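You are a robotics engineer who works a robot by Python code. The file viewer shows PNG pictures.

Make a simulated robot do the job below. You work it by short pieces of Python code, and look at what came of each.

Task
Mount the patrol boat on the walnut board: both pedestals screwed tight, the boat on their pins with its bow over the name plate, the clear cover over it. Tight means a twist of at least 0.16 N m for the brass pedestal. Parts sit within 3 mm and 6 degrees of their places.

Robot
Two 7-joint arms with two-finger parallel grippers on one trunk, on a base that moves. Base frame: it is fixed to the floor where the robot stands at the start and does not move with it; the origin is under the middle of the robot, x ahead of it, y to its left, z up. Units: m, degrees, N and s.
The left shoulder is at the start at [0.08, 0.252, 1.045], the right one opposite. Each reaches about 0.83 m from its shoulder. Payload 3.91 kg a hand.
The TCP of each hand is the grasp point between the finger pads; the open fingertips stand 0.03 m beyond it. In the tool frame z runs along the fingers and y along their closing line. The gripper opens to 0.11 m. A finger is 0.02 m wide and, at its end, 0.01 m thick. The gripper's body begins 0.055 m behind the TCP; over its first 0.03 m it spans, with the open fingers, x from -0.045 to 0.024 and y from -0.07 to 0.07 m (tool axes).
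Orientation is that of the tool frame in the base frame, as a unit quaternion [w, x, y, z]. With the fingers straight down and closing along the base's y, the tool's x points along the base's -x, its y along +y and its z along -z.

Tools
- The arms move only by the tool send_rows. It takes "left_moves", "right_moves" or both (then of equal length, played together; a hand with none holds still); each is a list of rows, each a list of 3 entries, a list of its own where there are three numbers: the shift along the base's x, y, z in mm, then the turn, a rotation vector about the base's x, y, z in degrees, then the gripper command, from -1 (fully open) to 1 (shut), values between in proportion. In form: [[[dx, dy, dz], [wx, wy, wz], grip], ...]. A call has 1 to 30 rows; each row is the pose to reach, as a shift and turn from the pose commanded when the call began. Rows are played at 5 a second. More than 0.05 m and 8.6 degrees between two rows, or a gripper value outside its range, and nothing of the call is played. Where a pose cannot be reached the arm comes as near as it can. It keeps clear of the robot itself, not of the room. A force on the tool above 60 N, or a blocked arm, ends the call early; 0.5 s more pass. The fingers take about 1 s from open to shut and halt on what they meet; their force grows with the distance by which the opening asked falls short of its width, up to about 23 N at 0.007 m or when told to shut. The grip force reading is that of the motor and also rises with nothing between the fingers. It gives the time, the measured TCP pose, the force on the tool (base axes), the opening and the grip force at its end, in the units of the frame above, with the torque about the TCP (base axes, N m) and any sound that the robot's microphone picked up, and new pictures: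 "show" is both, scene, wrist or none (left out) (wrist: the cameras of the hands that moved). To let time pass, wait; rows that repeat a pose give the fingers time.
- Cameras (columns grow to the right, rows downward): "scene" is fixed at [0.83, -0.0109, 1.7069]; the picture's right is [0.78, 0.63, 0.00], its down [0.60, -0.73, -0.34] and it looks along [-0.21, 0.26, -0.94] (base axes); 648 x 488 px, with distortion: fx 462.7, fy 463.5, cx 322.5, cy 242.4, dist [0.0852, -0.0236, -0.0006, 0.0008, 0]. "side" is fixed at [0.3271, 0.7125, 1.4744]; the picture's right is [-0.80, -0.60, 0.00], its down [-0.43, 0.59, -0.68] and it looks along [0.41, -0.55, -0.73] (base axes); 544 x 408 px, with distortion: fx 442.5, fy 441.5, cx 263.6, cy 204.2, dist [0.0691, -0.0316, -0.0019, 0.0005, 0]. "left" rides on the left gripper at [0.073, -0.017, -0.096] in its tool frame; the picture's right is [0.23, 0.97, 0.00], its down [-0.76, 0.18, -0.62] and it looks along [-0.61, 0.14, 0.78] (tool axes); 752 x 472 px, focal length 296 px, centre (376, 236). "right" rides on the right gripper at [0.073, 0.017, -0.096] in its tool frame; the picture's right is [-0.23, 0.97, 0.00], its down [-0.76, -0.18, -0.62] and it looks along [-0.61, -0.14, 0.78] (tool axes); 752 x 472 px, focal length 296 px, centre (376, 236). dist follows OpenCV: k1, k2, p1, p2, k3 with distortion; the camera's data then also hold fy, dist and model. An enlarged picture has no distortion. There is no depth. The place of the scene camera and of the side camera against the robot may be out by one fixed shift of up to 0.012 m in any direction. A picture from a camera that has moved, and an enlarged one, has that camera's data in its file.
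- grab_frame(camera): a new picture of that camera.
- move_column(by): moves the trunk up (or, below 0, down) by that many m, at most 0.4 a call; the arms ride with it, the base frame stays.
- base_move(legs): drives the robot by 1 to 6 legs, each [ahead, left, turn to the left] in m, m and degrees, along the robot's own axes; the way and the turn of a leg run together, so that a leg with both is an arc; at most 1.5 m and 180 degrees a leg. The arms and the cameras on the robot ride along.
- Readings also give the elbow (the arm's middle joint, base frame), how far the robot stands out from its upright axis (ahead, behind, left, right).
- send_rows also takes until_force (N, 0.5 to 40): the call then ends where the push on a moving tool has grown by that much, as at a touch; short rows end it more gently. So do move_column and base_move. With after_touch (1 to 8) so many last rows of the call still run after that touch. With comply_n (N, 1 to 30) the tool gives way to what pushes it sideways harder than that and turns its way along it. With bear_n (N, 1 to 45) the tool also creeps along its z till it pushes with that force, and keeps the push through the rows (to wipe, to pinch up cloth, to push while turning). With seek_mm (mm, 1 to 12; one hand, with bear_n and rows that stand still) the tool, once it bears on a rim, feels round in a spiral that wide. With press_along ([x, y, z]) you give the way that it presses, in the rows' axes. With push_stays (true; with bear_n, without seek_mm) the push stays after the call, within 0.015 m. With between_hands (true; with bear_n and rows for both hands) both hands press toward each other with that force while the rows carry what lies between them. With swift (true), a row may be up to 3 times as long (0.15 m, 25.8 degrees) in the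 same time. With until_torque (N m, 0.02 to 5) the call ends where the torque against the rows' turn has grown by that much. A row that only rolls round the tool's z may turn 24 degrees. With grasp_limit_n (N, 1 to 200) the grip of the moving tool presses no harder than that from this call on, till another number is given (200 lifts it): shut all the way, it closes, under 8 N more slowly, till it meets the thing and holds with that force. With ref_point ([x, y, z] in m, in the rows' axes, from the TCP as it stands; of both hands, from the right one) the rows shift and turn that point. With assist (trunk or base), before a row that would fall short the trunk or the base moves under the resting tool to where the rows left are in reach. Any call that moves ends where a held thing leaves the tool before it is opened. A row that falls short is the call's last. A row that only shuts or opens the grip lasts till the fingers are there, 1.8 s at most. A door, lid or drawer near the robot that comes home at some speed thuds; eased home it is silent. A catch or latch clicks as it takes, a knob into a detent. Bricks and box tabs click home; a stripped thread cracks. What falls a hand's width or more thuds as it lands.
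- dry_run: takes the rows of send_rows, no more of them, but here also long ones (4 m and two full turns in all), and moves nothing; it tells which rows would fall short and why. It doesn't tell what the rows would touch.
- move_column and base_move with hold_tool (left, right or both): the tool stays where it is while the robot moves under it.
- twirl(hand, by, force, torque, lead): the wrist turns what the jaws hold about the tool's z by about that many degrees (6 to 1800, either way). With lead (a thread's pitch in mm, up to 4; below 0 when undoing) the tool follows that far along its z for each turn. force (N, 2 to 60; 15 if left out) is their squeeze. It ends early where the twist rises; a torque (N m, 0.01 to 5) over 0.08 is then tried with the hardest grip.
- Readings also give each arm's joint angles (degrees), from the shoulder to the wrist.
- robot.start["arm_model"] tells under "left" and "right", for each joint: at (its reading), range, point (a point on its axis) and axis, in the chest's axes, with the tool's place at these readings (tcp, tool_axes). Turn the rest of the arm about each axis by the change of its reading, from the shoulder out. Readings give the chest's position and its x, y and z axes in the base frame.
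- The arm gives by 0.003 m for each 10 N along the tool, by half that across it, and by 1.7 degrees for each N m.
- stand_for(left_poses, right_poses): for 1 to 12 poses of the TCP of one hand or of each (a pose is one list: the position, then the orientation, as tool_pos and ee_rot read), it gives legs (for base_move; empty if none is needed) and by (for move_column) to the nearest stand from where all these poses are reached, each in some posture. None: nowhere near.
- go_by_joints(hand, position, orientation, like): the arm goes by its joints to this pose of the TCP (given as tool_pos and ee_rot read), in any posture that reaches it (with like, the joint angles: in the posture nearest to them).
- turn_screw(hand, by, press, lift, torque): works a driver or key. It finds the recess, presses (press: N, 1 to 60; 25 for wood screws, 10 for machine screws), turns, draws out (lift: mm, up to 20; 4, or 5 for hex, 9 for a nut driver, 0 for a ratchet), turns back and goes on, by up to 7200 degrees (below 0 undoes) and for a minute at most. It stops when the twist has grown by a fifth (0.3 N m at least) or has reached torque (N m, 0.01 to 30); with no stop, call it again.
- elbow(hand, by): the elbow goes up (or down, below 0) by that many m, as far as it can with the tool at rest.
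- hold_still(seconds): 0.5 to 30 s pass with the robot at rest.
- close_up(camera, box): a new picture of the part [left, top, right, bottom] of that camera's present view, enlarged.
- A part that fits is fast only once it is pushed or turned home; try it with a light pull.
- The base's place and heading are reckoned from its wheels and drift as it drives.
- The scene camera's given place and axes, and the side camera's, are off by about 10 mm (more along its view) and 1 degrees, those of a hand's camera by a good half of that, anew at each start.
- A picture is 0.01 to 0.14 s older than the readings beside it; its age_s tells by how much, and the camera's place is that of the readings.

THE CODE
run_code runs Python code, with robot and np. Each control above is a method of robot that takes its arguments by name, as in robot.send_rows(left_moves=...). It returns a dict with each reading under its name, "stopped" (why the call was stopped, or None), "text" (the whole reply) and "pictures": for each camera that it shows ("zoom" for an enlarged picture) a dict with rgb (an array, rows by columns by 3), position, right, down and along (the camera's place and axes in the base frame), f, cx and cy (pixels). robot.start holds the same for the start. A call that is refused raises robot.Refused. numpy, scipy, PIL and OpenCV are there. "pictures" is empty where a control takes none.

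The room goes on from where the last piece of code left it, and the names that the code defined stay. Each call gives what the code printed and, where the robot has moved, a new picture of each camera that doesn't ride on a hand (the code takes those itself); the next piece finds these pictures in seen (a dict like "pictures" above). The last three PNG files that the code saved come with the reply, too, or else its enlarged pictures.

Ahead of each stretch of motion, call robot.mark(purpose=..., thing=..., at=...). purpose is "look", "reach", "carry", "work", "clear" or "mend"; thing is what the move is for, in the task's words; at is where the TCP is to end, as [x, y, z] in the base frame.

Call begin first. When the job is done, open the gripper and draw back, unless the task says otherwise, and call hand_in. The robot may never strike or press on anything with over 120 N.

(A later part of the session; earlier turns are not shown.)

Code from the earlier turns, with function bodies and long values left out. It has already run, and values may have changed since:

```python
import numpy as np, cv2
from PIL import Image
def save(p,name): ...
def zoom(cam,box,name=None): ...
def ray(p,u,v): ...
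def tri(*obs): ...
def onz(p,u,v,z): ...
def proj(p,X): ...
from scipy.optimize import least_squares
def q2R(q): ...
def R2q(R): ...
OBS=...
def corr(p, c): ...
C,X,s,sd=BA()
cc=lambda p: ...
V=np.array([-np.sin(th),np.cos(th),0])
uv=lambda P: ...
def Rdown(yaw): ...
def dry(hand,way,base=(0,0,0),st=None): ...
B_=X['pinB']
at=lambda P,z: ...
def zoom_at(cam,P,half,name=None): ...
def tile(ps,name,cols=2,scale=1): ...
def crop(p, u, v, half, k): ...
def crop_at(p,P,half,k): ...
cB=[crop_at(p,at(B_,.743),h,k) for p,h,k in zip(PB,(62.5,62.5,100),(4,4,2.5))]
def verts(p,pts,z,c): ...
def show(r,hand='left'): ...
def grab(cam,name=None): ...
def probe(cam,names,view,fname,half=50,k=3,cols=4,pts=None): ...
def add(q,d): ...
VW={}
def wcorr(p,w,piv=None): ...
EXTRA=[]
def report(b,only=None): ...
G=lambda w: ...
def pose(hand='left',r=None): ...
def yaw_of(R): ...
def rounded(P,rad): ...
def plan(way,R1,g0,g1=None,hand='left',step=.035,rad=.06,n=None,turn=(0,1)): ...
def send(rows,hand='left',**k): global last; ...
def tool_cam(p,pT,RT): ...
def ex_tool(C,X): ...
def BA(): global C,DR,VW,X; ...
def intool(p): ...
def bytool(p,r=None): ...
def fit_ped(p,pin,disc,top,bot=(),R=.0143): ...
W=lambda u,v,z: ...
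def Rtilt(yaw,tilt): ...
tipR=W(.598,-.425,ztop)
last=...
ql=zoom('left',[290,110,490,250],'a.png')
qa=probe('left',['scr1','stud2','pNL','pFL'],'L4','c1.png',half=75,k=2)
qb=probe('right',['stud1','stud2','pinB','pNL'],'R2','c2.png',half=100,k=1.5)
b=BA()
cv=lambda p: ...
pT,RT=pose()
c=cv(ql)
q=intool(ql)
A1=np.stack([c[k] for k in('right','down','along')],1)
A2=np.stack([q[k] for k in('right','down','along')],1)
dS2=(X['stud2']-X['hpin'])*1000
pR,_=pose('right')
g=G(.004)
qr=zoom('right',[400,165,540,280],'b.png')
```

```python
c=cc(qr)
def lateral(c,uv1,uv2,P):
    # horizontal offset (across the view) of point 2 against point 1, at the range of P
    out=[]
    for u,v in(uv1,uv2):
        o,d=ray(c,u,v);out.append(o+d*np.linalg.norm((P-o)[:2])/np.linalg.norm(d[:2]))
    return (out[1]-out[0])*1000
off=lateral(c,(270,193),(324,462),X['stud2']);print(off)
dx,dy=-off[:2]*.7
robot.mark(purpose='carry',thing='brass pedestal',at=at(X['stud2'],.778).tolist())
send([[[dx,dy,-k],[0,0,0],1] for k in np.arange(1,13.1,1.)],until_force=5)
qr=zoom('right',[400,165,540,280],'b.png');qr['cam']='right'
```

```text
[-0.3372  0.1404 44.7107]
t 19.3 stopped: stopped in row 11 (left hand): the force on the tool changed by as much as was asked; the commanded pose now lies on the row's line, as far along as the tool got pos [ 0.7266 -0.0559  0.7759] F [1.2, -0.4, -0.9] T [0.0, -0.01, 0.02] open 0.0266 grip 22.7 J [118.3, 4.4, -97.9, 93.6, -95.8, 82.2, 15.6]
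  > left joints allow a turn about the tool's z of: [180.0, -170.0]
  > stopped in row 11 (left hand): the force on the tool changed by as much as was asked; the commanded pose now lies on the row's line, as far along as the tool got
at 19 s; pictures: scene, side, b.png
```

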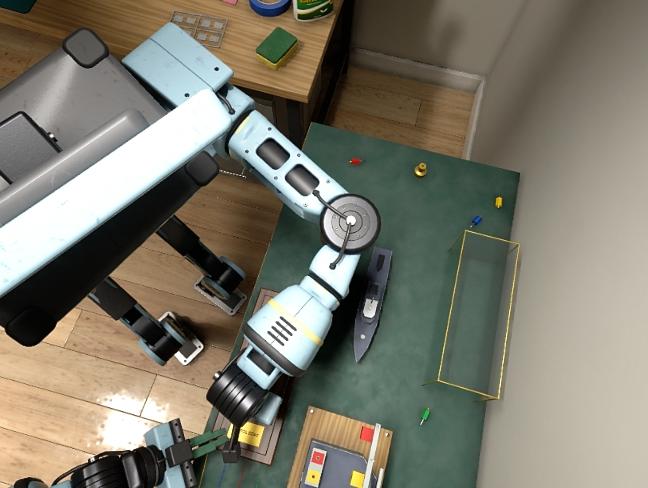

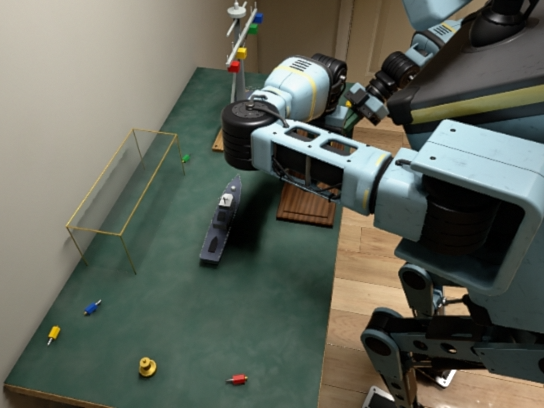

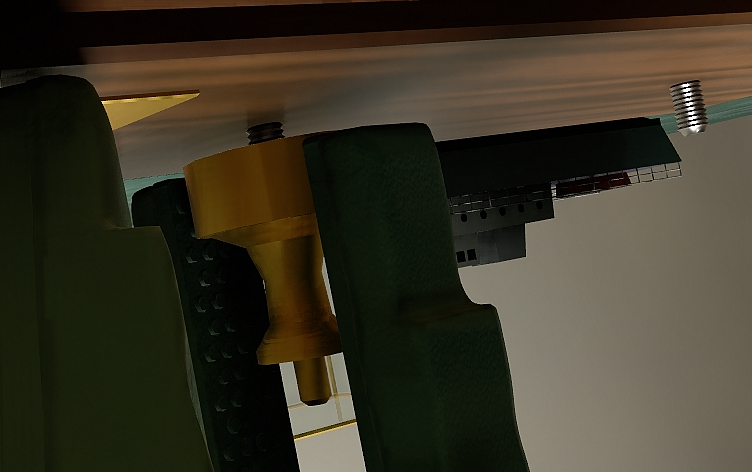

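```python
show(last,'right')
qr0=qr
rows=[[[0,0,0],[0,0,-a],1] for a in (0,6,18,36,56,76,96,116,136,154,168,175)]
t=robot.dry_run(left_moves=rows)['text'];print(t)
if t.startswith('every'):
    robot.mark(purpose='work',thing='brass pedestal',at=pose()[0].tolist())
    send(rows,bear_n=4,until_torque=0.15);show(last,'right')
    qr=zoom('right',[400,165,540,280],'b.png');qr['cam']='right'
    ql=zoom('left',[290,110,490,250],'a.png');ql['cam']='left'
```

```text
t 19.3 stopped: stopped in row 11 (left hand): the force on the tool changed by as much as was asked; the commanded pose now lies on the row's line, as far along as the tool got pos [ 0.7128 -0.1565  0.7666] F [-0.3, 0.3, 12.1] T [0.14, -0.11, -0.04] open 0.0041 grip 0.0 J [89.8, 67.2, -85.1, 130.4, -122.4, 28.1, -173.1]
every row is in reach
t 22.2 stopped: None pos [ 0.7266 -0.0554  0.7754] F [3.2, -0.8, 2.2] T [0.01, 0.04, -0.01] open 0.0266 grip 23.2 J [120.4, 4.3, -100.2, 93.6, -93.5, 79.6, -159.5]
  > left joints allow a turn about the tool's z of: [10.0, -330.0]
t 22.2 stopped: None pos [ 0.7127 -0.1566  0.7666] F [1.0, -0.2, 11.7] T [0.2, -0.09, -0.01] open 0.0041 grip 0.1 J [89.8, 67.2, -85.1, 130.4, -122.4, 28.2, -173.1]
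at 22 s; pictures: scene, side, b.png, a.png
```

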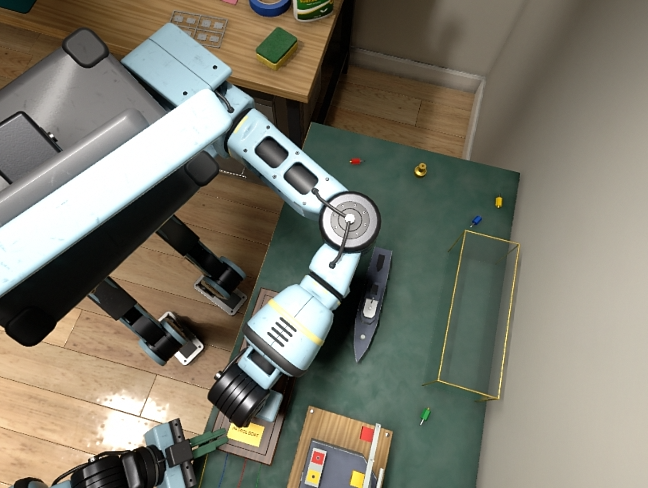

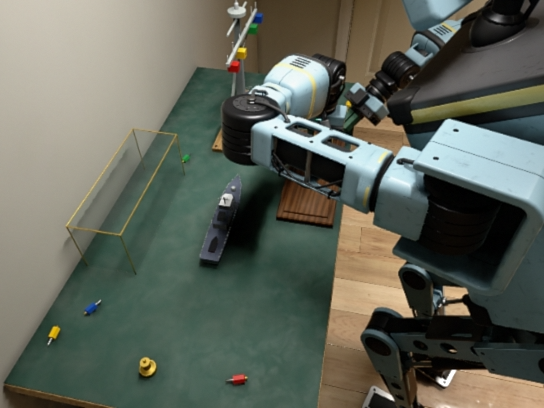

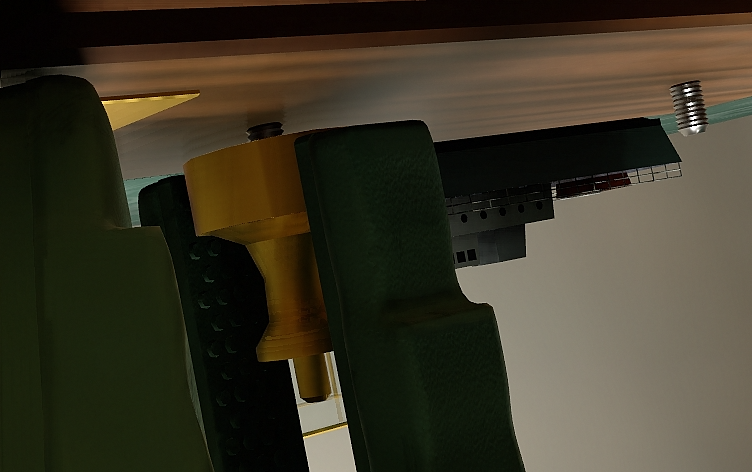

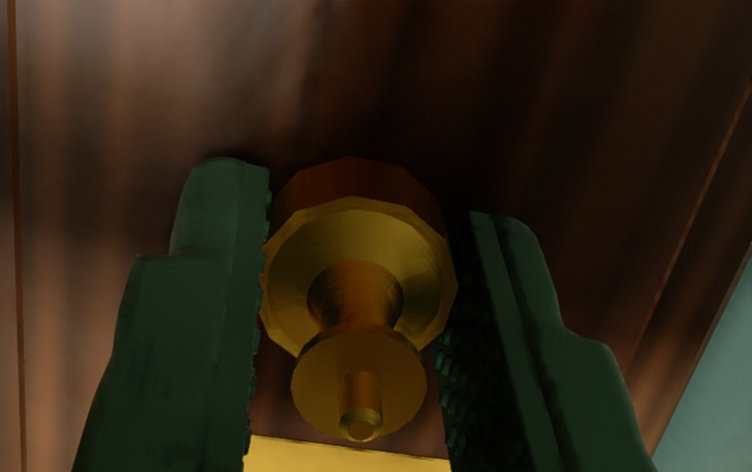

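```python
def edge(p,u0,u1,v0,v1,ch=None):
    a=p['rgb'][v0:v1,u0:u1].astype(float);a=(a.sum(2) if ch is None else a[...,ch]).mean(1);g=np.abs(np.diff(a));k=g.argmax();s=slice(max(k-2,0),k+3)
    return v0+.5+(g[s]*np.arange(len(g))[s]).sum()/g[s].sum()
e0,e1=edge(qr0,312,320,390,415),edge(qr,312,320,390,415);print(e0,e1)
print('sank',lateral(cc(qr),(317,e0),(316.5,e1),X['stud2']))
print('pin over stud top',lateral(cc(qr),(276,192),(316.5,e1),X['stud2']),'stud height',(X['stud2'][2]-X['iNR'][2])*1000,'ped',(X['pinB'][2]-X['cbNL'][2])*1000)
zz=zoom('right',[405,175,525,253]);Image.fromarray(np.clip((zz['rgb']/255.)**.6*255,0,255).astype(np.uint8)[::-1,::-1]).resize((1504,944)).save('a.png')
```

```text
404.9460511679644 401.8393879074397
sank [-0.0139  0.0057 -0.5109]
pin over stud top [-0.0298  0.0123 34.8751] stud height 12.23803994499384 ped 41.57070589140832
at 22 s; pictures: a.png
```

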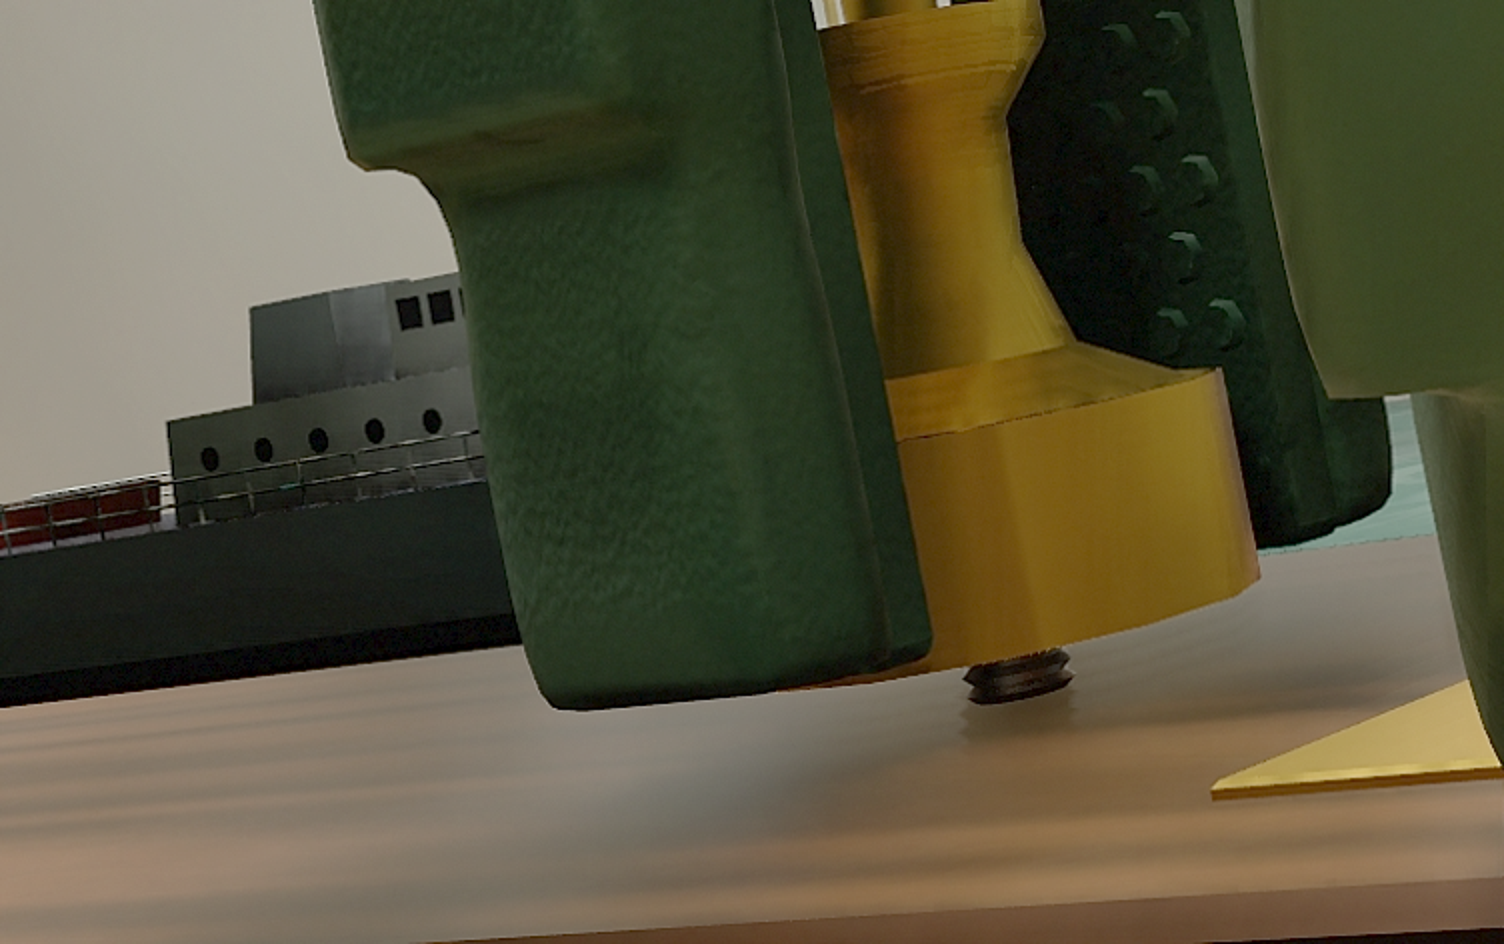

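```python
robot.mark(purpose='work',thing='brass pedestal',at=(pose()[0]-[0,0,.004]).tolist())
last=robot.twirl(hand='left',by=1080,force=15,torque=0.25,lead=1.0);print(last['text'])
qr0=qr;qr=zoom('right',[400,165,540,280],'b.png');qr['cam']='right'
ql=zoom('left',[290,110,490,250],'a.png');ql['cam']='left'
```

```text
time: 70.5
left_tool_pos: [0.7253, -0.0564, 0.7743]
left_ee_rot: [0.006, 0.819, -0.574, 0.0]
left_ft_force: [-0.4, -0.2, 0.0]
left_mean force: [0.33, -0.29, -0.94]
left_torque: [0.01, 0.03, 0.0]
left_opening: 0.0417
left_gripper_force: 0.0
left_joint angles: [106.6, 5.1, -85.2, 93.6, -106.1, 93.7, 17.0]
left_elbow: [0.6845, 0.2523, 0.9509]
right_tool_pos: [0.7128, -0.1566, 0.7666]
right_ee_rot: [0.368, -0.465, 0.774, 0.22]
right_ft_force: [0.2, -0.5, 12.2]
right_mean force: [-0.31, -0.18, 11.78]
right_still pressing with: 12
right_torque: [0.18, -0.09, -0.04]
right_opening: 0.0041
right_gripper_force: 0.1
right_joint angles: [89.8, 67.2, -85.1, 130.4, -122.5, 28.2, -173.1]
right_elbow: [0.4955, -0.5482, 0.9609]
trunk travel left (down, up): [-0.306, 0.208]
robot x, y, heading: [0.2795, 0.0012, -0.2]
stands out: [0.508, 0.315, 0.319, 0.613]
chest position: [0.3456, -0.0006, 1.0553]
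chest axes: [[0.8362, 0.0004, -0.5485], [-0.0006, 1.0, -0.0002], [0.5485, 0.0005, 0.8362]]
fingers rolled: 1080.0
strokes: 8
at 71 s; pictures: scene, side, b.png, a.png
```

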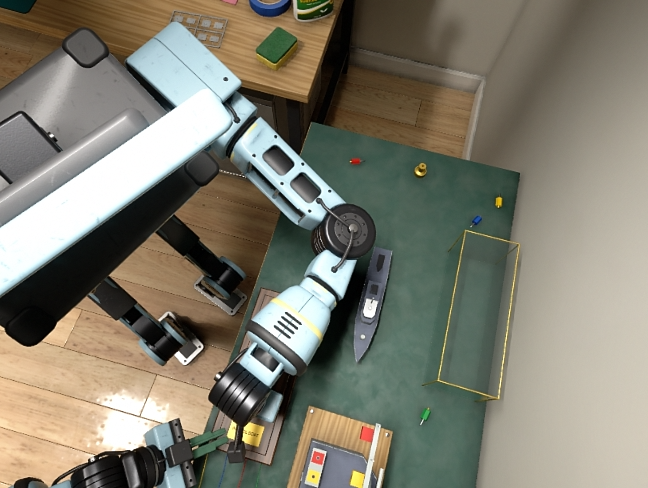

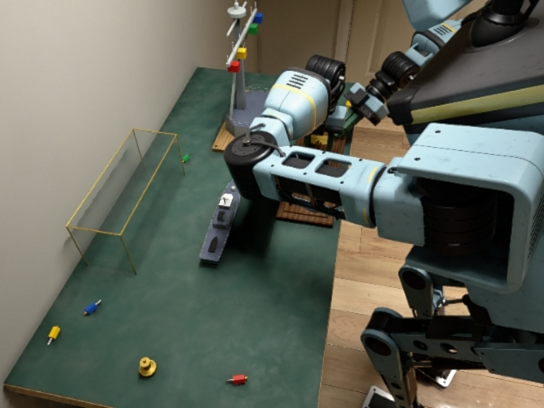

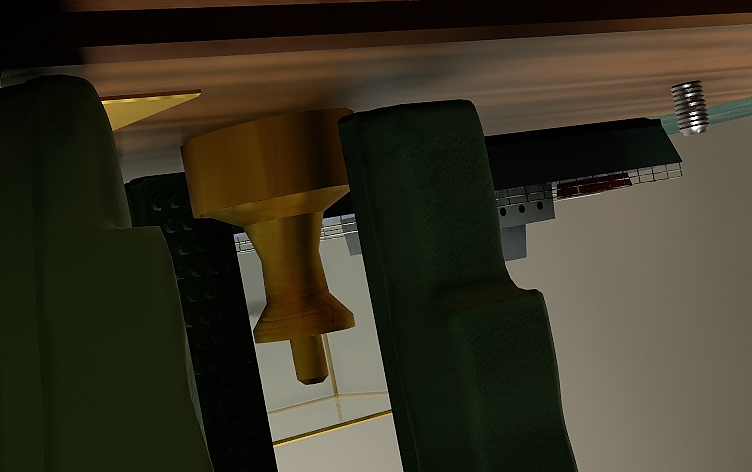

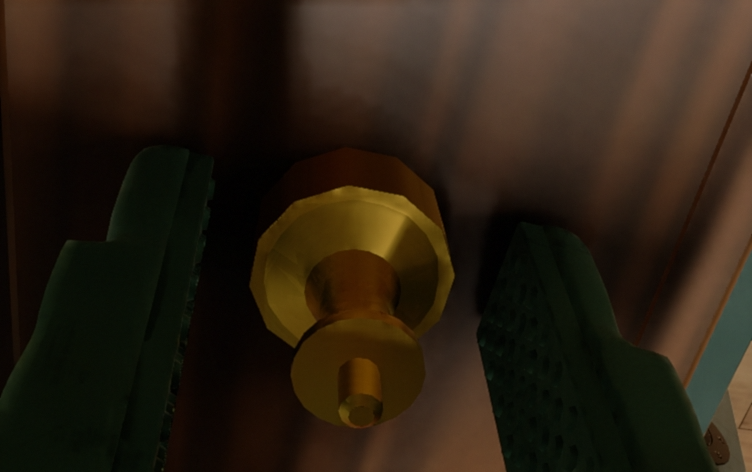

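```python
print(edge(qr,310,318,372,395))
robot.mark(purpose='work',thing='brass pedestal',at=(pose()[0]-[0,0,.002]).tolist())
last=robot.twirl(hand='left',by=1080,force=15,torque=0.25,lead=1.0);print(last['text'])
qr0=qr;qr=zoom('right',[400,165,540,280],'b.png');qr['cam']='right';print(edge(qr,308,316,358,392))
ql=zoom('left',[290,110,490,250],'a.png');ql['cam']='left'
```

```text
383.385977139671
time: 90.7
left_tool_pos: [0.7266, -0.0542, 0.7742]
left_ee_rot: [0.001, 0.982, 0.19, -0.003]
left_ft_force: [-0.5, 0.5, -0.3]
left_mean force: [-0.03, -0.79, -0.43]
left_torque: [-0.03, -0.01, 0.01]
left_opening: 0.0414
left_gripper_force: 0.1
left_joint angles: [99.0, 3.8, -76.7, 93.6, -113.7, 101.9, 106.3]
left_elbow: [0.6677, 0.2435, 0.9093]
right_tool_pos: [0.7127, -0.1566, 0.7666]
right_ee_rot: [0.368, -0.465, 0.774, 0.22]
right_ft_force: [0.4, -0.1, 12.5]
right_mean force: [-0.13, 0.08, 11.85]
right_still pressing with: 12
right_torque: [0.19, -0.09, -0.02]
right_opening: 0.0041
right_gripper_force: 0.0
right_joint angles: [89.8, 67.2, -85.1, 130.4, -122.5, 28.2, -173.1]
right_elbow: [0.4955, -0.5482, 0.9609]
trunk travel left (down, up): [-0.306, 0.208]
robot x, y, heading: [0.2795, 0.0012, -0.2]
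stands out: [0.531, 0.315, 0.316, 0.613]
chest position: [0.3457, -0.0005, 1.0553]
chest axes: [[0.8361, 0.0005, -0.5485], [-0.0007, 1.0, -0.0002], [0.5485, 0.0005, 0.8361]]
fingers rolled: 206.0
strokes: 5
stopped: the twist at the wrist rose to the torque asked for
380.5971074380165
at 91 s; pictures: scene, side, b.png, a.png
```

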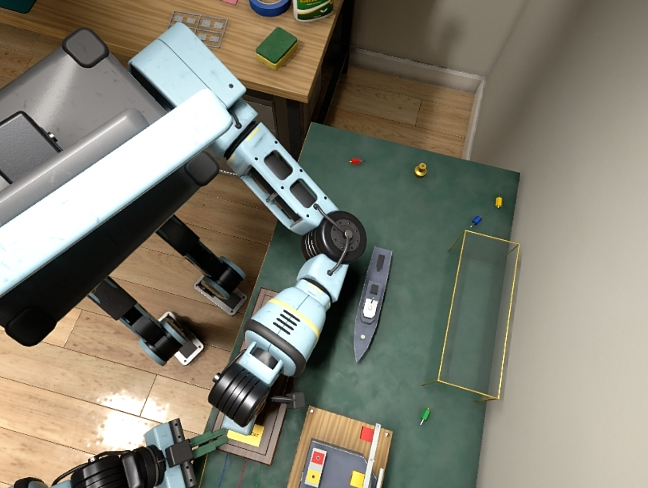

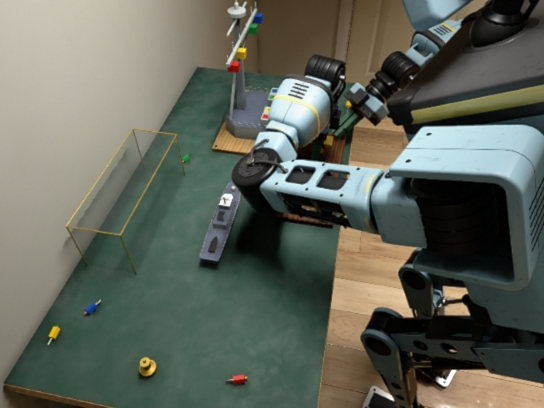

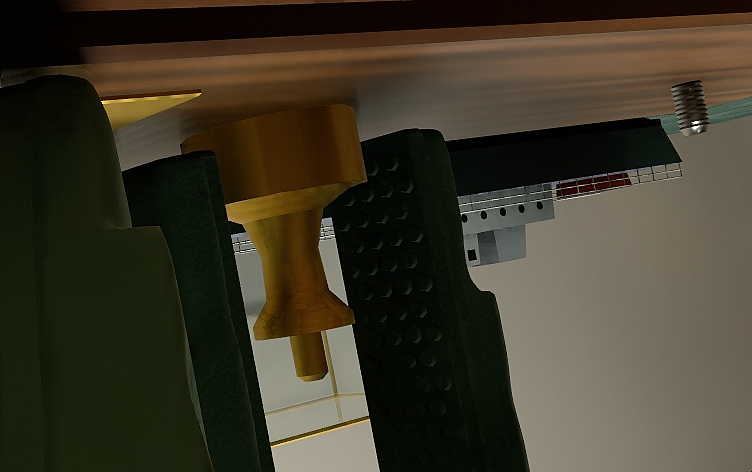

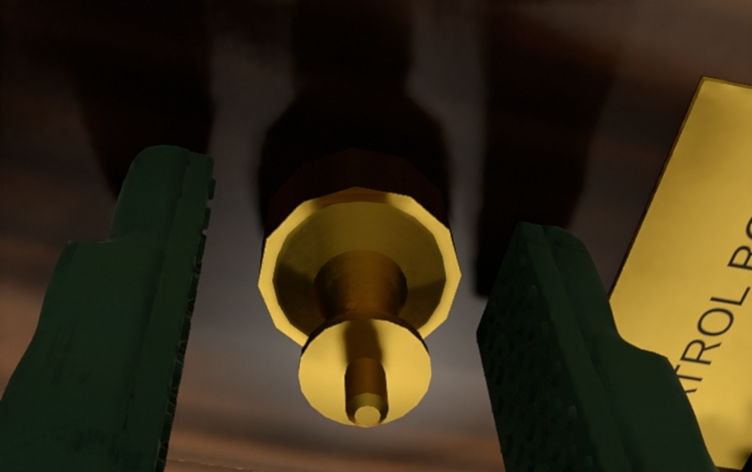

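```python
P2=np.mean([[0.7266,-0.0559],[0.7266,-0.0554],[0.7253,-0.0564],[0.7266,-0.0542]],0)
zb=zoom_at('scene',at(X['discB'],.74),40);zb2=crop_at(zb,at(X['discB'],.74),62.5,4)
print(proj(cc(zb2),X['discB']));save(zb2,'c.png')
verts(cB[1],[(246,497),(146,477),(70,317),(82,407),(388,126),(452,193),(467,287),(430,387)],.731,B_)
print(yaw_of(pose()[1]))
robot.mark(purpose='clear',thing='brass pedestal',at=pose()[0].tolist())
last=robot.elbow(hand='left',by=0.11);show(last);print(last['left_elbow'])
pL,_=pose();gB=at(X['discB'],.7515)
rows=plan([at(pL,.86),at(gB,.86),at(gB,.805)],Rdown(205),G(.042),G(.055),rad=.04,step=.04)
t=robot.dry_run(left_moves=rows)['text'];print(len(rows),t)
if t.startswith('every'):
    robot.mark(purpose='reach',thing='second brass pedestal',at=gB.tolist())
    send(rows);print(last['left_elbow'])
    La=grab('left','a.png');ql=zoom('left',[290,70,490,210],'b.png');ql['cam']='left';ql['view']='L5'
    print(proj(cc(ql),X['pinB']),proj(cc(ql),X['discB']))
```

```text
[279.8688 181.1493]
[0.6772 0.5799 0.0141] [10.  9. 11.  9.  9.  9.  9.  9.]
-158.0989835480504
t 92.0 stopped: None pos [ 0.7254 -0.0557  0.7747] F [0.4, 0.8, 0.2] T [-0.02, -0.04, 0.02] open 0.0414 grip 0.1 J [120.5, 4.1, -100.7, 93.4, -93.2, 79.1, 111.7]
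[0.6961, 0.2454, 1.026]
24 every row is in reach
t 97.3 stopped: None pos [0.6758 0.5801 0.8052] F [0.1, 0.2, -0.2] T [-0.03, -0.01, 0.0] open 0.0537 grip 0.1 J [120.4, 93.5, -95.4, 100.3, -91.4, 81.6, 31.6]
  > left joints allow a turn about the tool's z of: [200.0, -140.0]
[0.3708, 0.5855, 1.0418]
[342.6467 335.0858] [341.2263 313.6544]
at 97 s; pictures: scene, side, c.png, a.png, b.png
```

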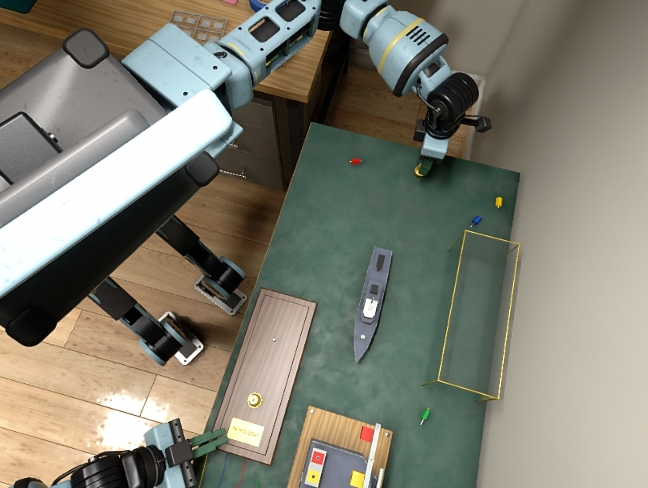

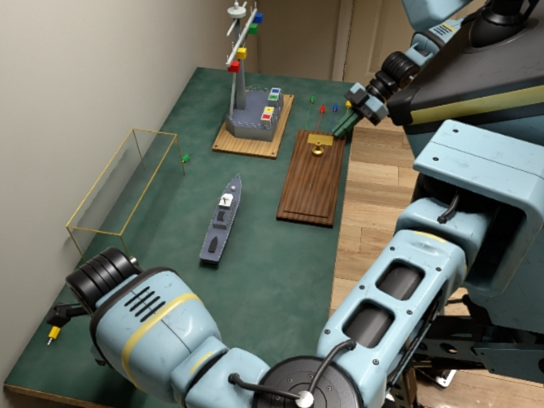

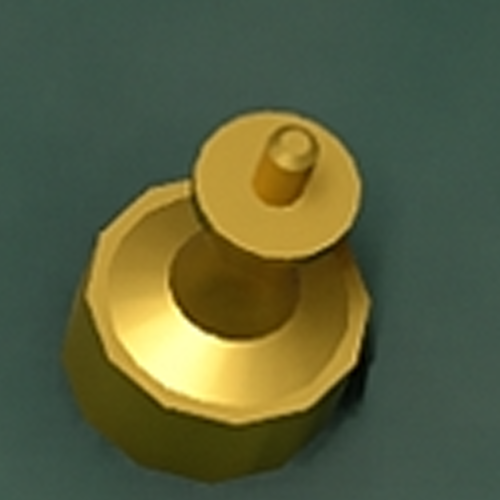

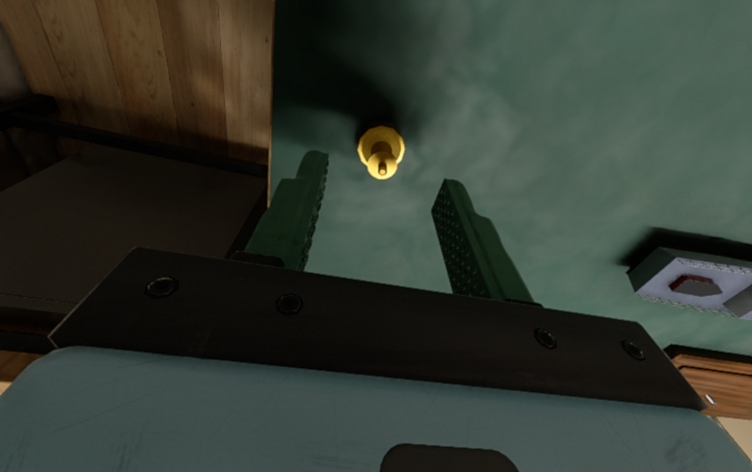

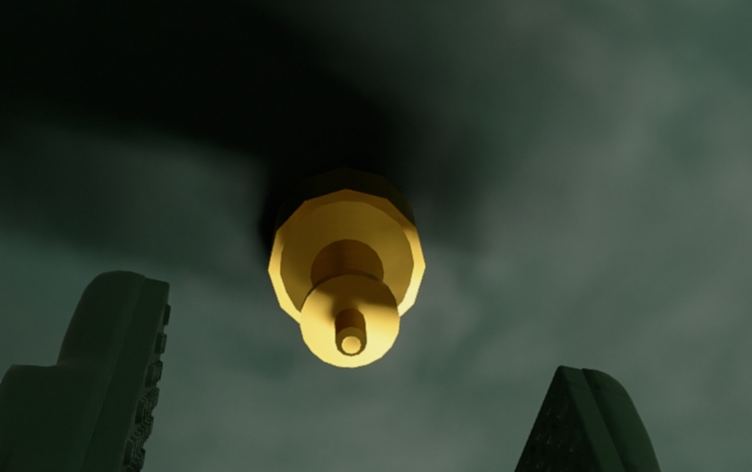

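```python
ql['sig']=2
OBS['pinB'].append((ql,351,345));OBS['discB'].append((ql,349.5,321))
EXTRA.append(lambda C,X:[(np.linalg.norm(X['stud1']-X['stud2'])-.120)/.0003])
b=BA();report(b,['stud1','stud2','pinB','discB','cbNL'])
def to_tool(p,P):
    c=cv(p);q=intool(p);A1=np.stack([c[k] for k in('right','down','along')],1);A2=np.stack([q[k] for k in('right','down','along')],1)
    return q['position']+A2@A1.T@(P-c['position'])
print(to_tool(ql,X['discB']))
x=fit_ped(ql,(351,345),(349.5,321),[(346,189),(387,197),(305,201),(417,226),(426,266),(276,232),(268,272),(280,307),(415,302)],R=.0141)
print(pose()[1])
```

```text
scene [ 4.4  0.8 -2.9] [ 1.08  0.88 -0.65] sd [2.4 2.1 1.9]
side [ 3.8  0.9 -1.9] [-0.14 -0.23  0.99] sd [2.  2.3 1.9]
left [-4.1  4.8  1.3] [-0.11  0.12  0.45] sd [0.2 0.6 0.9]
right [ 0.6 -4.9 12.3] [ 0.56 -0.17  0.36] sd [1.  1.4 1.3]
drift [ 0.0035 -0.0008 -0.0009]
{'L0': [-0.1, 0.1, 0.4, 1.1, 0.0, -0.3], 'L1': [0.3, 0.0, -0.3, -0.4, 0.0, 0.2], 'L2': [-0.1, -1.4, -0.2, -0.4, -0.0, 0.3], 'L4': [-0.4, -0.2, 0.8, -0.0, 0.0, 0.0], 'L5': [0.1, 0.5, -0.2, 0.2, -0.0, -0.0], 'R0': [0.3, -0.2, 0.1, -0.6, -0.5, 0.0], 'R1': [-0.1, 0.5, -0.3, 0.4, 0.3, -0.5], 'R2': [0.2, -0.2, -0.3, -0.4, 0.2, 0.3]}
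stud1 [0.6775 0.0544 0.7523] [ 0.6405 -0.2273  0.7523] [0.6 0.7 1.2] [0.5, 0.3, 0.6, 0.2, 0.4]
stud2 [ 0.7259 -0.0555  0.7524] [ 0.6398 -0.3473  0.7524] [0.6 0.7 1.2] [0.3, 1.2, 0.4, 0.3, 0.3, 0.8]
pinB [0.677  0.5788 0.7615] [0.8545 0.2515 0.7615] [0.7 0.8 1.2] [0.3, 0.9, 0.6, 0.2, 0.3]
cbNL [0.8436 0.456  0.7199] [0.9563 0.0714 0.7199] [0.7 0.8 1.3] [0.7, 0.4, 0.4]
discB [0.6772 0.579  0.7538] [0.8547 0.2516 0.7538] [0.7 0.8 1.2] [0.6, 0.2, 0.3, 0.2]
[-0.0003  0.      0.0517]
ped in tool (foot top) mm [-0.27  0.08 73.16 21.98] res [ 0.  -0.9  0.4  1.5 -0.4 -1.   1.  -0.7  1.  -0.3 -0.2  0.1  0.7 -0.6] ang [16. 15. 16. 15. 16. 15. 14. 16. 14.]
[[ 0.9076  0.4198  0.0039]
 [ 0.4198 -0.9076  0.0009]
 [ 0.0039  0.0009 -1.    ]]
at 97 s; pictures: none, as the robot has not moved
```

```python
pT,RT=pose();d=RT@np.array([-.3,.05,52.8])
robot.mark(purpose='reach',thing='second brass pedestal',at=(pT+d/1000).tolist())
rows=[[(d*f).tolist(),[0,0,-.5*f],G(w)] for f,w in((.12,.055),(.4,.053),(.7,.051),(.92,.049),(1,.046),(1,.04))]+[[d.tolist(),[0,0,-.5],1]]
send(rows)
ql=zoom('left',[290,110,490,250],'b.png');ql['cam']='left'
qs=probe('scene',['stud1','pNL','pFL','iFL'],None,'c1.png',half=50,k=3)
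qd=probe('side',['stud1','pNL','pFL','iFL'],None,'c2.png',half=50,k=3)
tile([np.array(Image.open('c1.png')),np.array(Image.open('c2.png'))],'c.png',1);save(ql,'b.png');grab('left','a.png')
```

```text
t 99.2 stopped: None pos [0.6775 0.5806 0.7511] F [-0.2, 0.2, 0.1] T [0.01, 0.01, 0.01] open 0.0261 grip 23.1 J [114.7, 91.3, -98.9, 97.8, -92.5, 72.7, 31.5]
  > left joints allow a turn about the tool's z of: [200.0, -140.0]
at 99 s; pictures: scene, side, c.png, b.png, a.png
```

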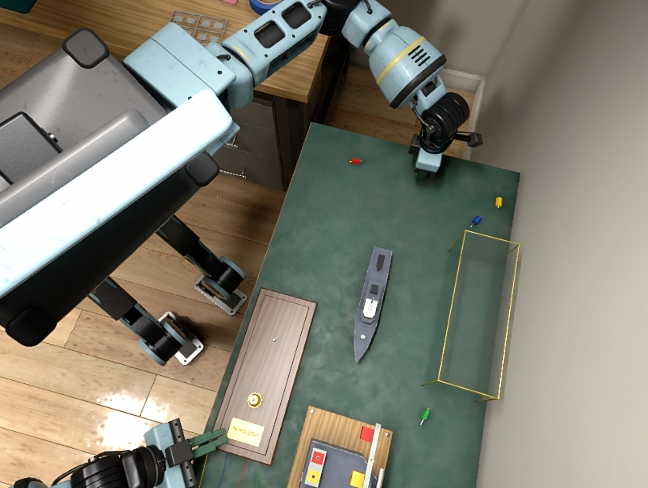

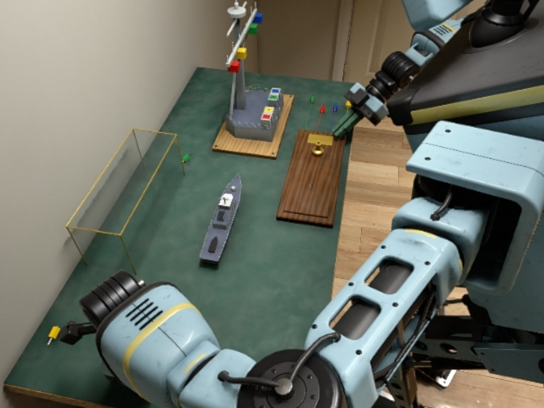

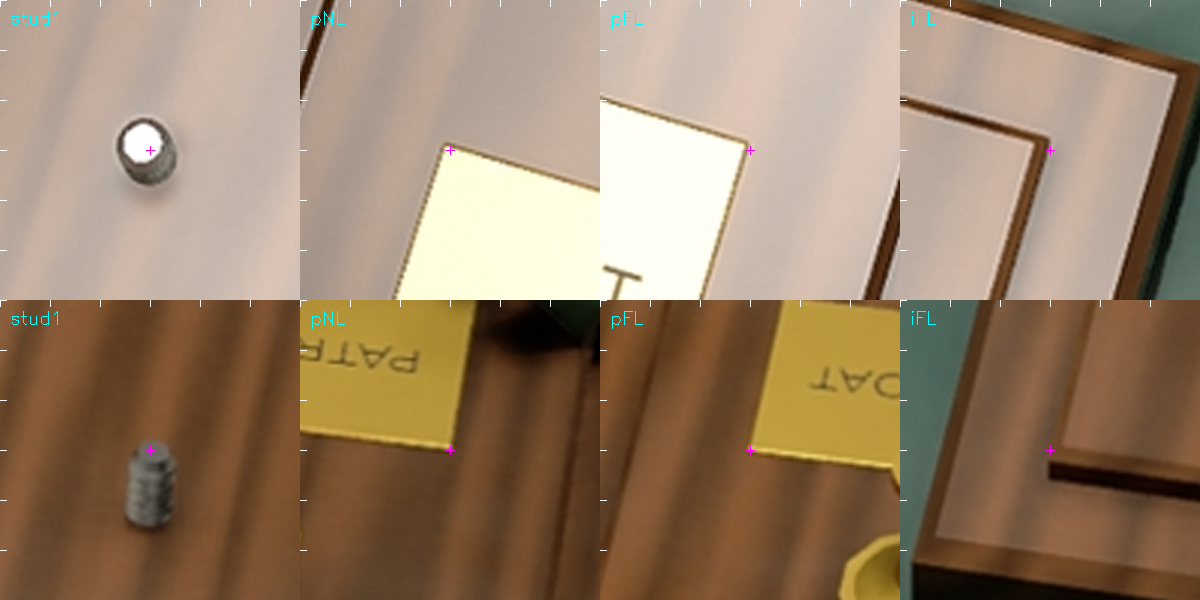

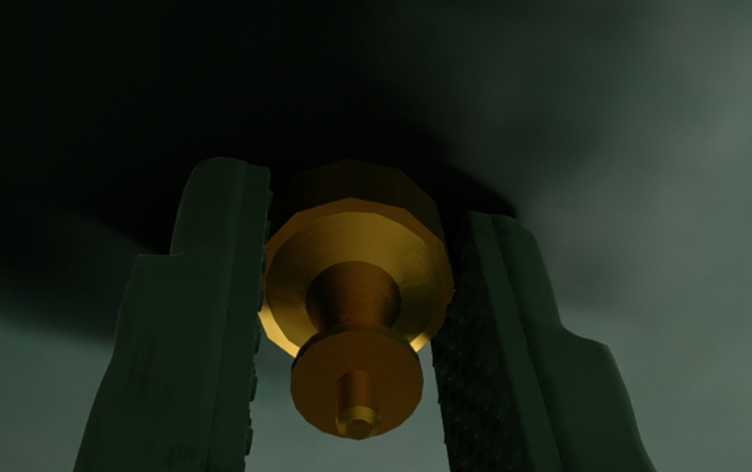

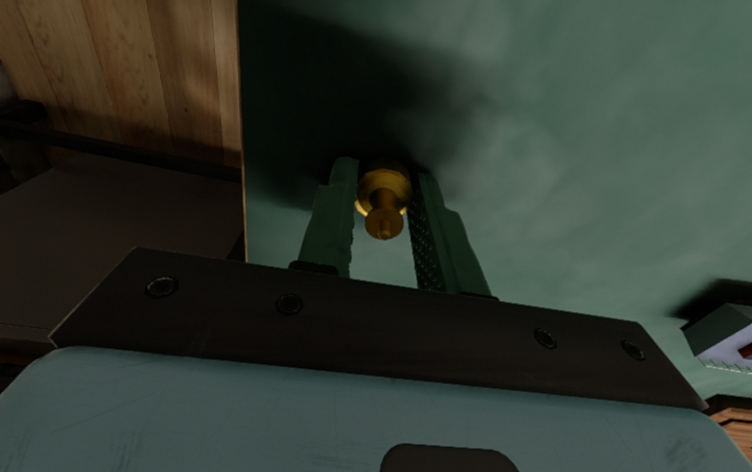

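```python
s1n=onz(cc(qs['stud1']),143,143,X['stud1'][2]);print(s1n,s1n-X['stud1'])
pL,_=pose();hov=at(s1n,.7875)
rows=plan([at(pL,.835),at(hov,.835),hov],Rdown(204.5),1,rad=.04,step=.04)
t=robot.dry_run(left_moves=rows)['text'];print(len(rows),t)
if t.startswith('every'):
    robot.mark(purpose='carry',thing='second brass pedestal',at=at(s1n,.776).tolist())
    send(rows);print(last['left_elbow']);show(last,'right')
    La=grab('left','a.png')
    qr=zoom('right',[480,160,605,239],'b.png');qr['cam']='right'
    pin2=at(X['stud2']+[-.001,0,0],X['iNR'][2]+.0416)
    ql=zoom_at('left',pin2-[0,0,.015],50,'c.png')
```

```text
[0.6764 0.0544 0.7523] [-0.0011  0.0001  0.    ]
20 every row is in reach
t 103.5 stopped: None pos [0.6768 0.0549 0.7894] F [-0.2, -1.2, -0.3] T [-0.02, 0.02, -0.01] open 0.0261 grip 22.5 J [117.2, 24.6, -95.8, 119.1, -98.8, 85.2, 119.7]
  > left joints allow a turn about the tool's z of: [290.0, -50.0]
[0.6794, 0.3618, 1.0069]
t 103.5 stopped: None pos [ 0.7126 -0.1566  0.7666] F [0.1, 0.2, 12.1] T [0.18, -0.1, 0.0] open 0.0041 grip 0.1 J [91.1, 67.3, -86.5, 130.4, -122.8, 27.8, -172.4]
at 104 s; pictures: scene, side, a.png, b.png, c.png
```

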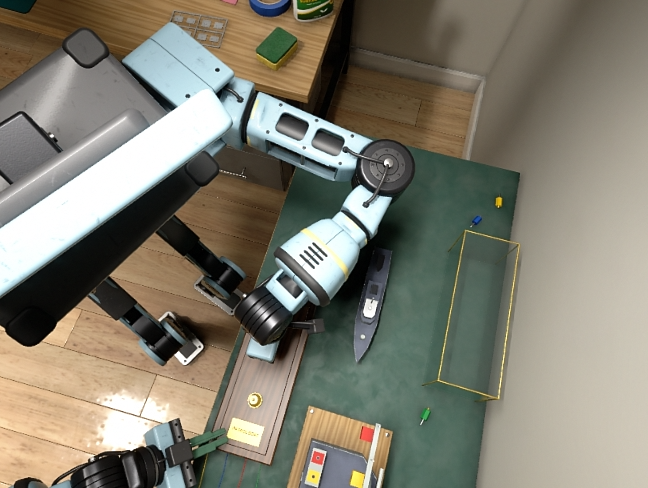

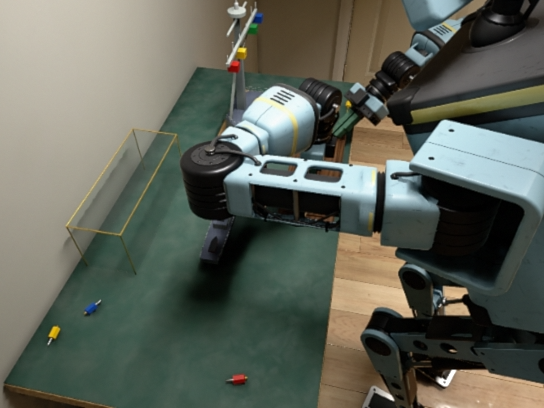

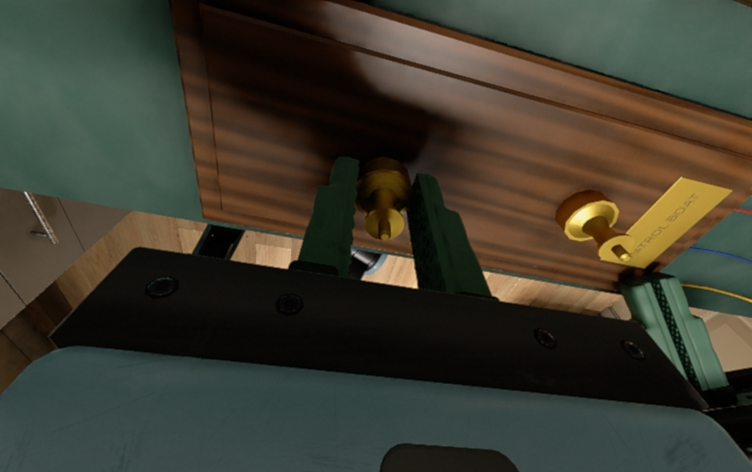

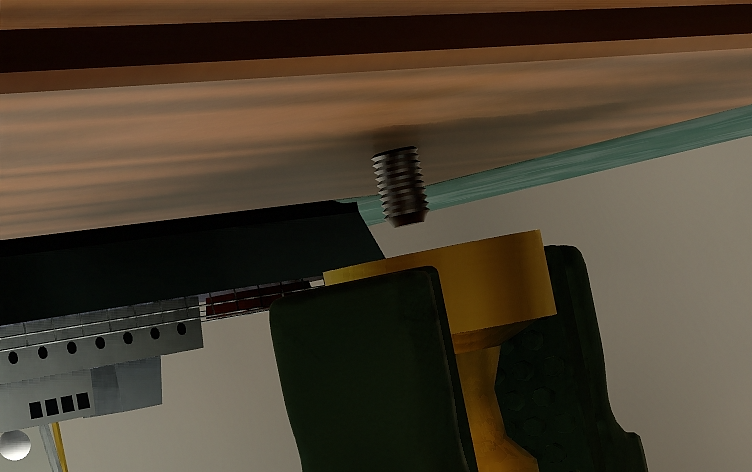

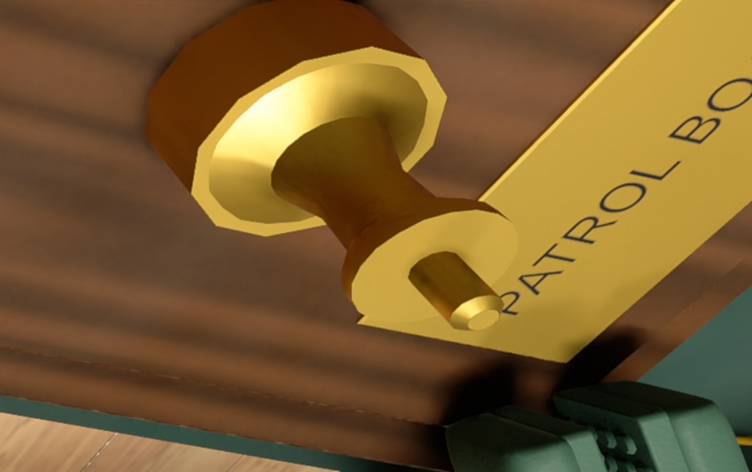

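```python
c=cc(qr);o1=lateral(c,(410,224),(322,272),s1n);o2=lateral(c,(410,224),(541,229),s1n);off=(o1+o2)/2;print(o1,o2,off)
pT,RT=pose();q=bytool(ql)
zboard=pT[2]-.031-off[2]/1000-.0122;print(zboard)
for z in (zboard,zboard-.001):
    a=onz(q,484,320,z+.0416);a2=onz(q,434,268,z+.034)
    print(a,a2,'stud1-tcp',(a+X['stud1']-X['stud2']-pT)[:2]*1000)
e1=zoom('left',[150,0,275,79]);e2=zoom('left',[160,165,285,244]);e1['cam']=e2['cam']='left'
br=lambda p,g=.6:np.clip((p['rgb']/255.)**g*255,0,255)
tile([br(e1),br(e2)],'a.png')
sh=s1n-X['stud1']
for n,p in(('iFL',e1),('iNL',e2),('bNL',e2)): print(n,proj(bytool(p),X[n]+sh+[0,0,zboard-X['iNR'][2]]))
```

```text
[12.2136 -1.407   4.3381] [-15.4154   1.057    4.5078] [-1.6009 -0.175   4.4229]
0.7417770522668811
[ 0.7266 -0.056   0.7834] [ 0.7266 -0.0553  0.7758] stud1-tcp [ 1.4246 -1.0508]
[ 0.7265 -0.0575  0.7824] [ 0.7266 -0.0567  0.7748] stud1-tcp [ 1.3897 -2.5733]
iFL [306.239   51.7871]
iNL [365.4309 277.4604]
bNL [248.0987 328.9505]
at 104 s; pictures: a.png
```

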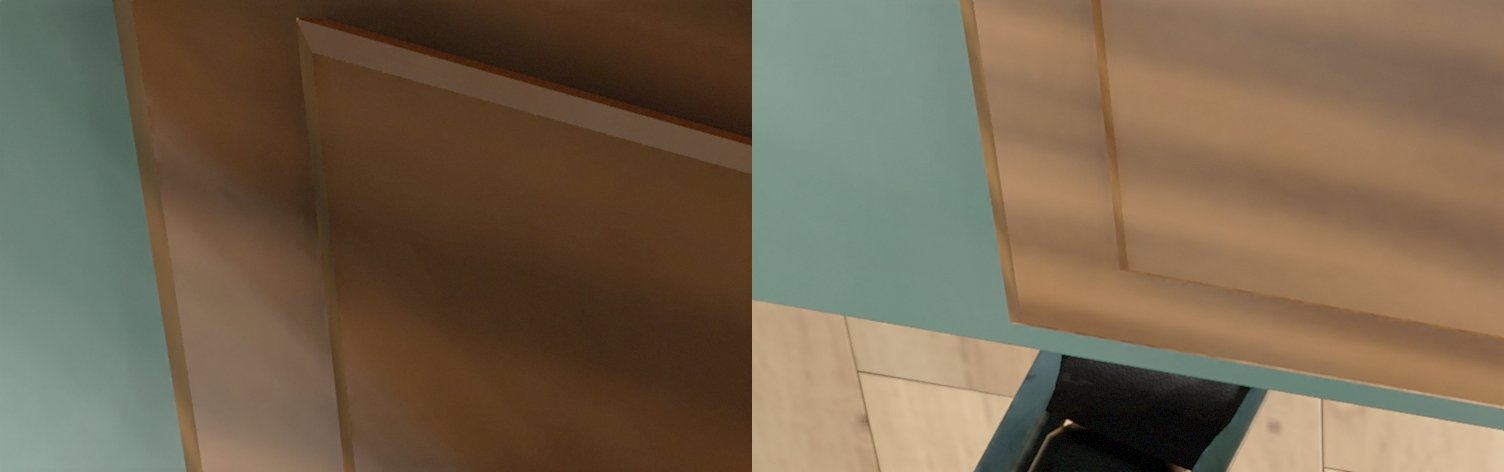

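```python
ztop=X['stud1'][2]-.0122
cS=onz(cc(qs['iFL']),134,143,ztop);dv=(cS-s1n)@V;print('corner from stud',uv(cS-s1n))
def est(z):
    a=onz(bytool(ql),434,268,z+.034);m=(onz(bytool(e1),315,55,z)+onz(bytool(e2),376,268,z))/2
    L=np.linalg.norm((m-a)[:2]);return L,(a+(m-a)*.12/L-pT)[:2]*1000
z=least_squares(lambda z:est(z[0])[0]-(.12+dv),[zboard],x_scale=.001).x[0];print(z,est(z))
dx,dy=1.5,float(np.clip(est(z)[1][1],-1.5,1.5))
robot.mark(purpose='carry',thing='second brass pedestal',at=at(s1n,.776).tolist())
send([[[dx,dy,-k],[0,0,0],1] for k in (.5,2,4,6,8,10,11,12,13,14,15)],until_force=5)
qr=zoom('right',[480,160,605,239],'b.png');qr['cam']='right'
```

```text
corner from stud [ 0.0482  0.085  -0.0122]
0.7420482167669399 (np.float64(0.2049644942822406), array([ 0.8469, -0.2494]))
t 105.8 stopped: stopped in row 9 (left hand): the force on the tool changed by as much as was asked; the commanded pose now lies on the row's line, as far along as the tool got pos [0.6783 0.0549 0.7774] F [-0.7, 2.8, -0.7] T [0.08, 0.02, 0.03] open 0.0261 grip 22.6 J [116.0, 24.3, -96.6, 118.2, -100.1, 84.6, 119.2]
  > left joints allow a turn about the tool's z of: [290.0, -50.0]
  > stopped in row 9 (left hand): the force on the tool changed by as much as was asked; the commanded pose now lies on the row's line, as far along as the tool got
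at 106 s; pictures: scene, side, b.png
```

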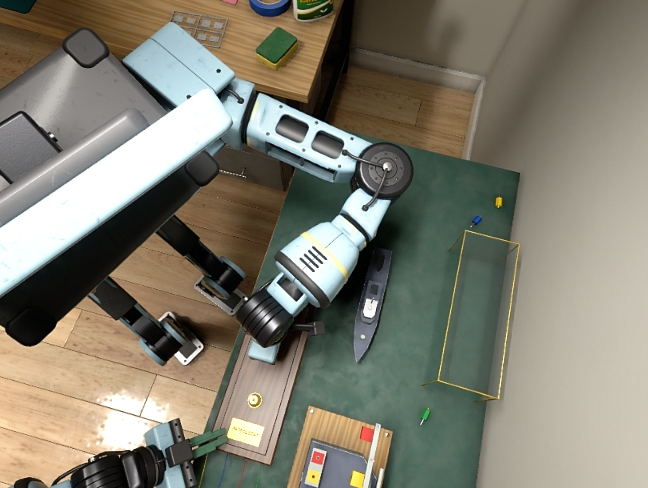

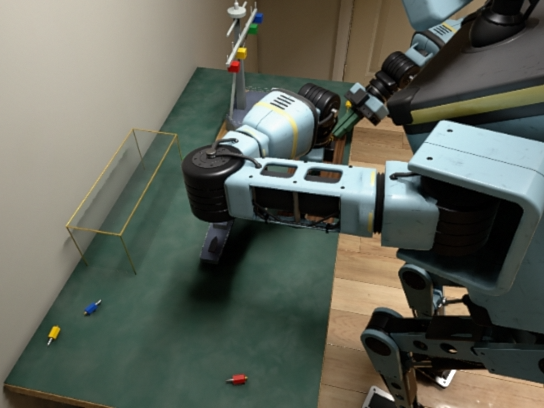

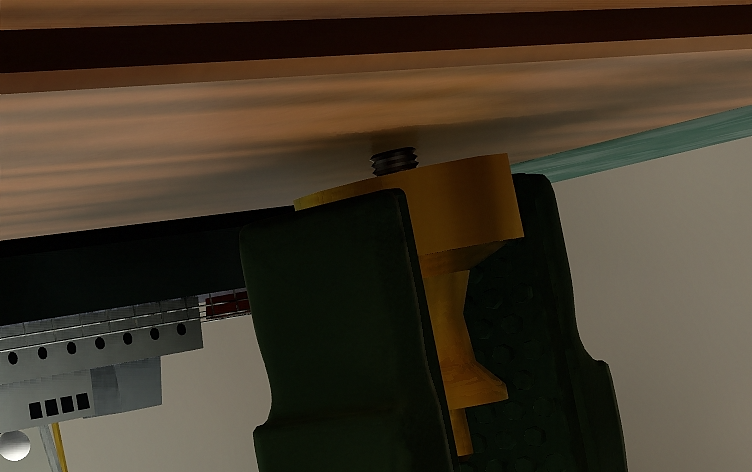

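```python
def prof(total,vmax=22):
    n=int(np.ceil(total/vmax))+2;w=np.ones(n);w[[0,-1]]=.33;w[[1,-2]]=.67;return np.cumsum(w)/w.sum()*total
qr0=qr
rows=[[[0,.4,0],[0,0,0],1]]+[[[0,.4,0],[0,0,-float(a)],1] for a in prof(275)]
t=robot.dry_run(left_moves=rows)['text'];print(t)
if t.startswith('every'):
    robot.mark(purpose='work',thing='second brass pedestal',at=(pose()[0]-[0,0,.003]).tolist())
    send(rows,bear_n=4,until_torque=0.15);print(last['left_elbow'])
    qr=zoom('right',[480,160,605,239],'b.png');qr['cam']='right'
    print(edge(qr0,490,500,145,170,0),edge(qr,490,500,135,170,0))
```

```text
every row is in reach
t 110.0 stopped: None pos [0.6774 0.054  0.7756] F [-2.9, 3.2, 1.9] T [-0.01, 0.0, 0.03] open 0.0261 grip 23.2 J [123.0, 23.0, -104.0, 118.3, -96.8, 77.9, -154.8]
  > left joints allow a turn about the tool's z of: [10.0, -340.0]
[0.6813, 0.3566, 1.0337]
153.6025641025641 148.7568093385214
at 110 s; pictures: scene, side, b.png
```

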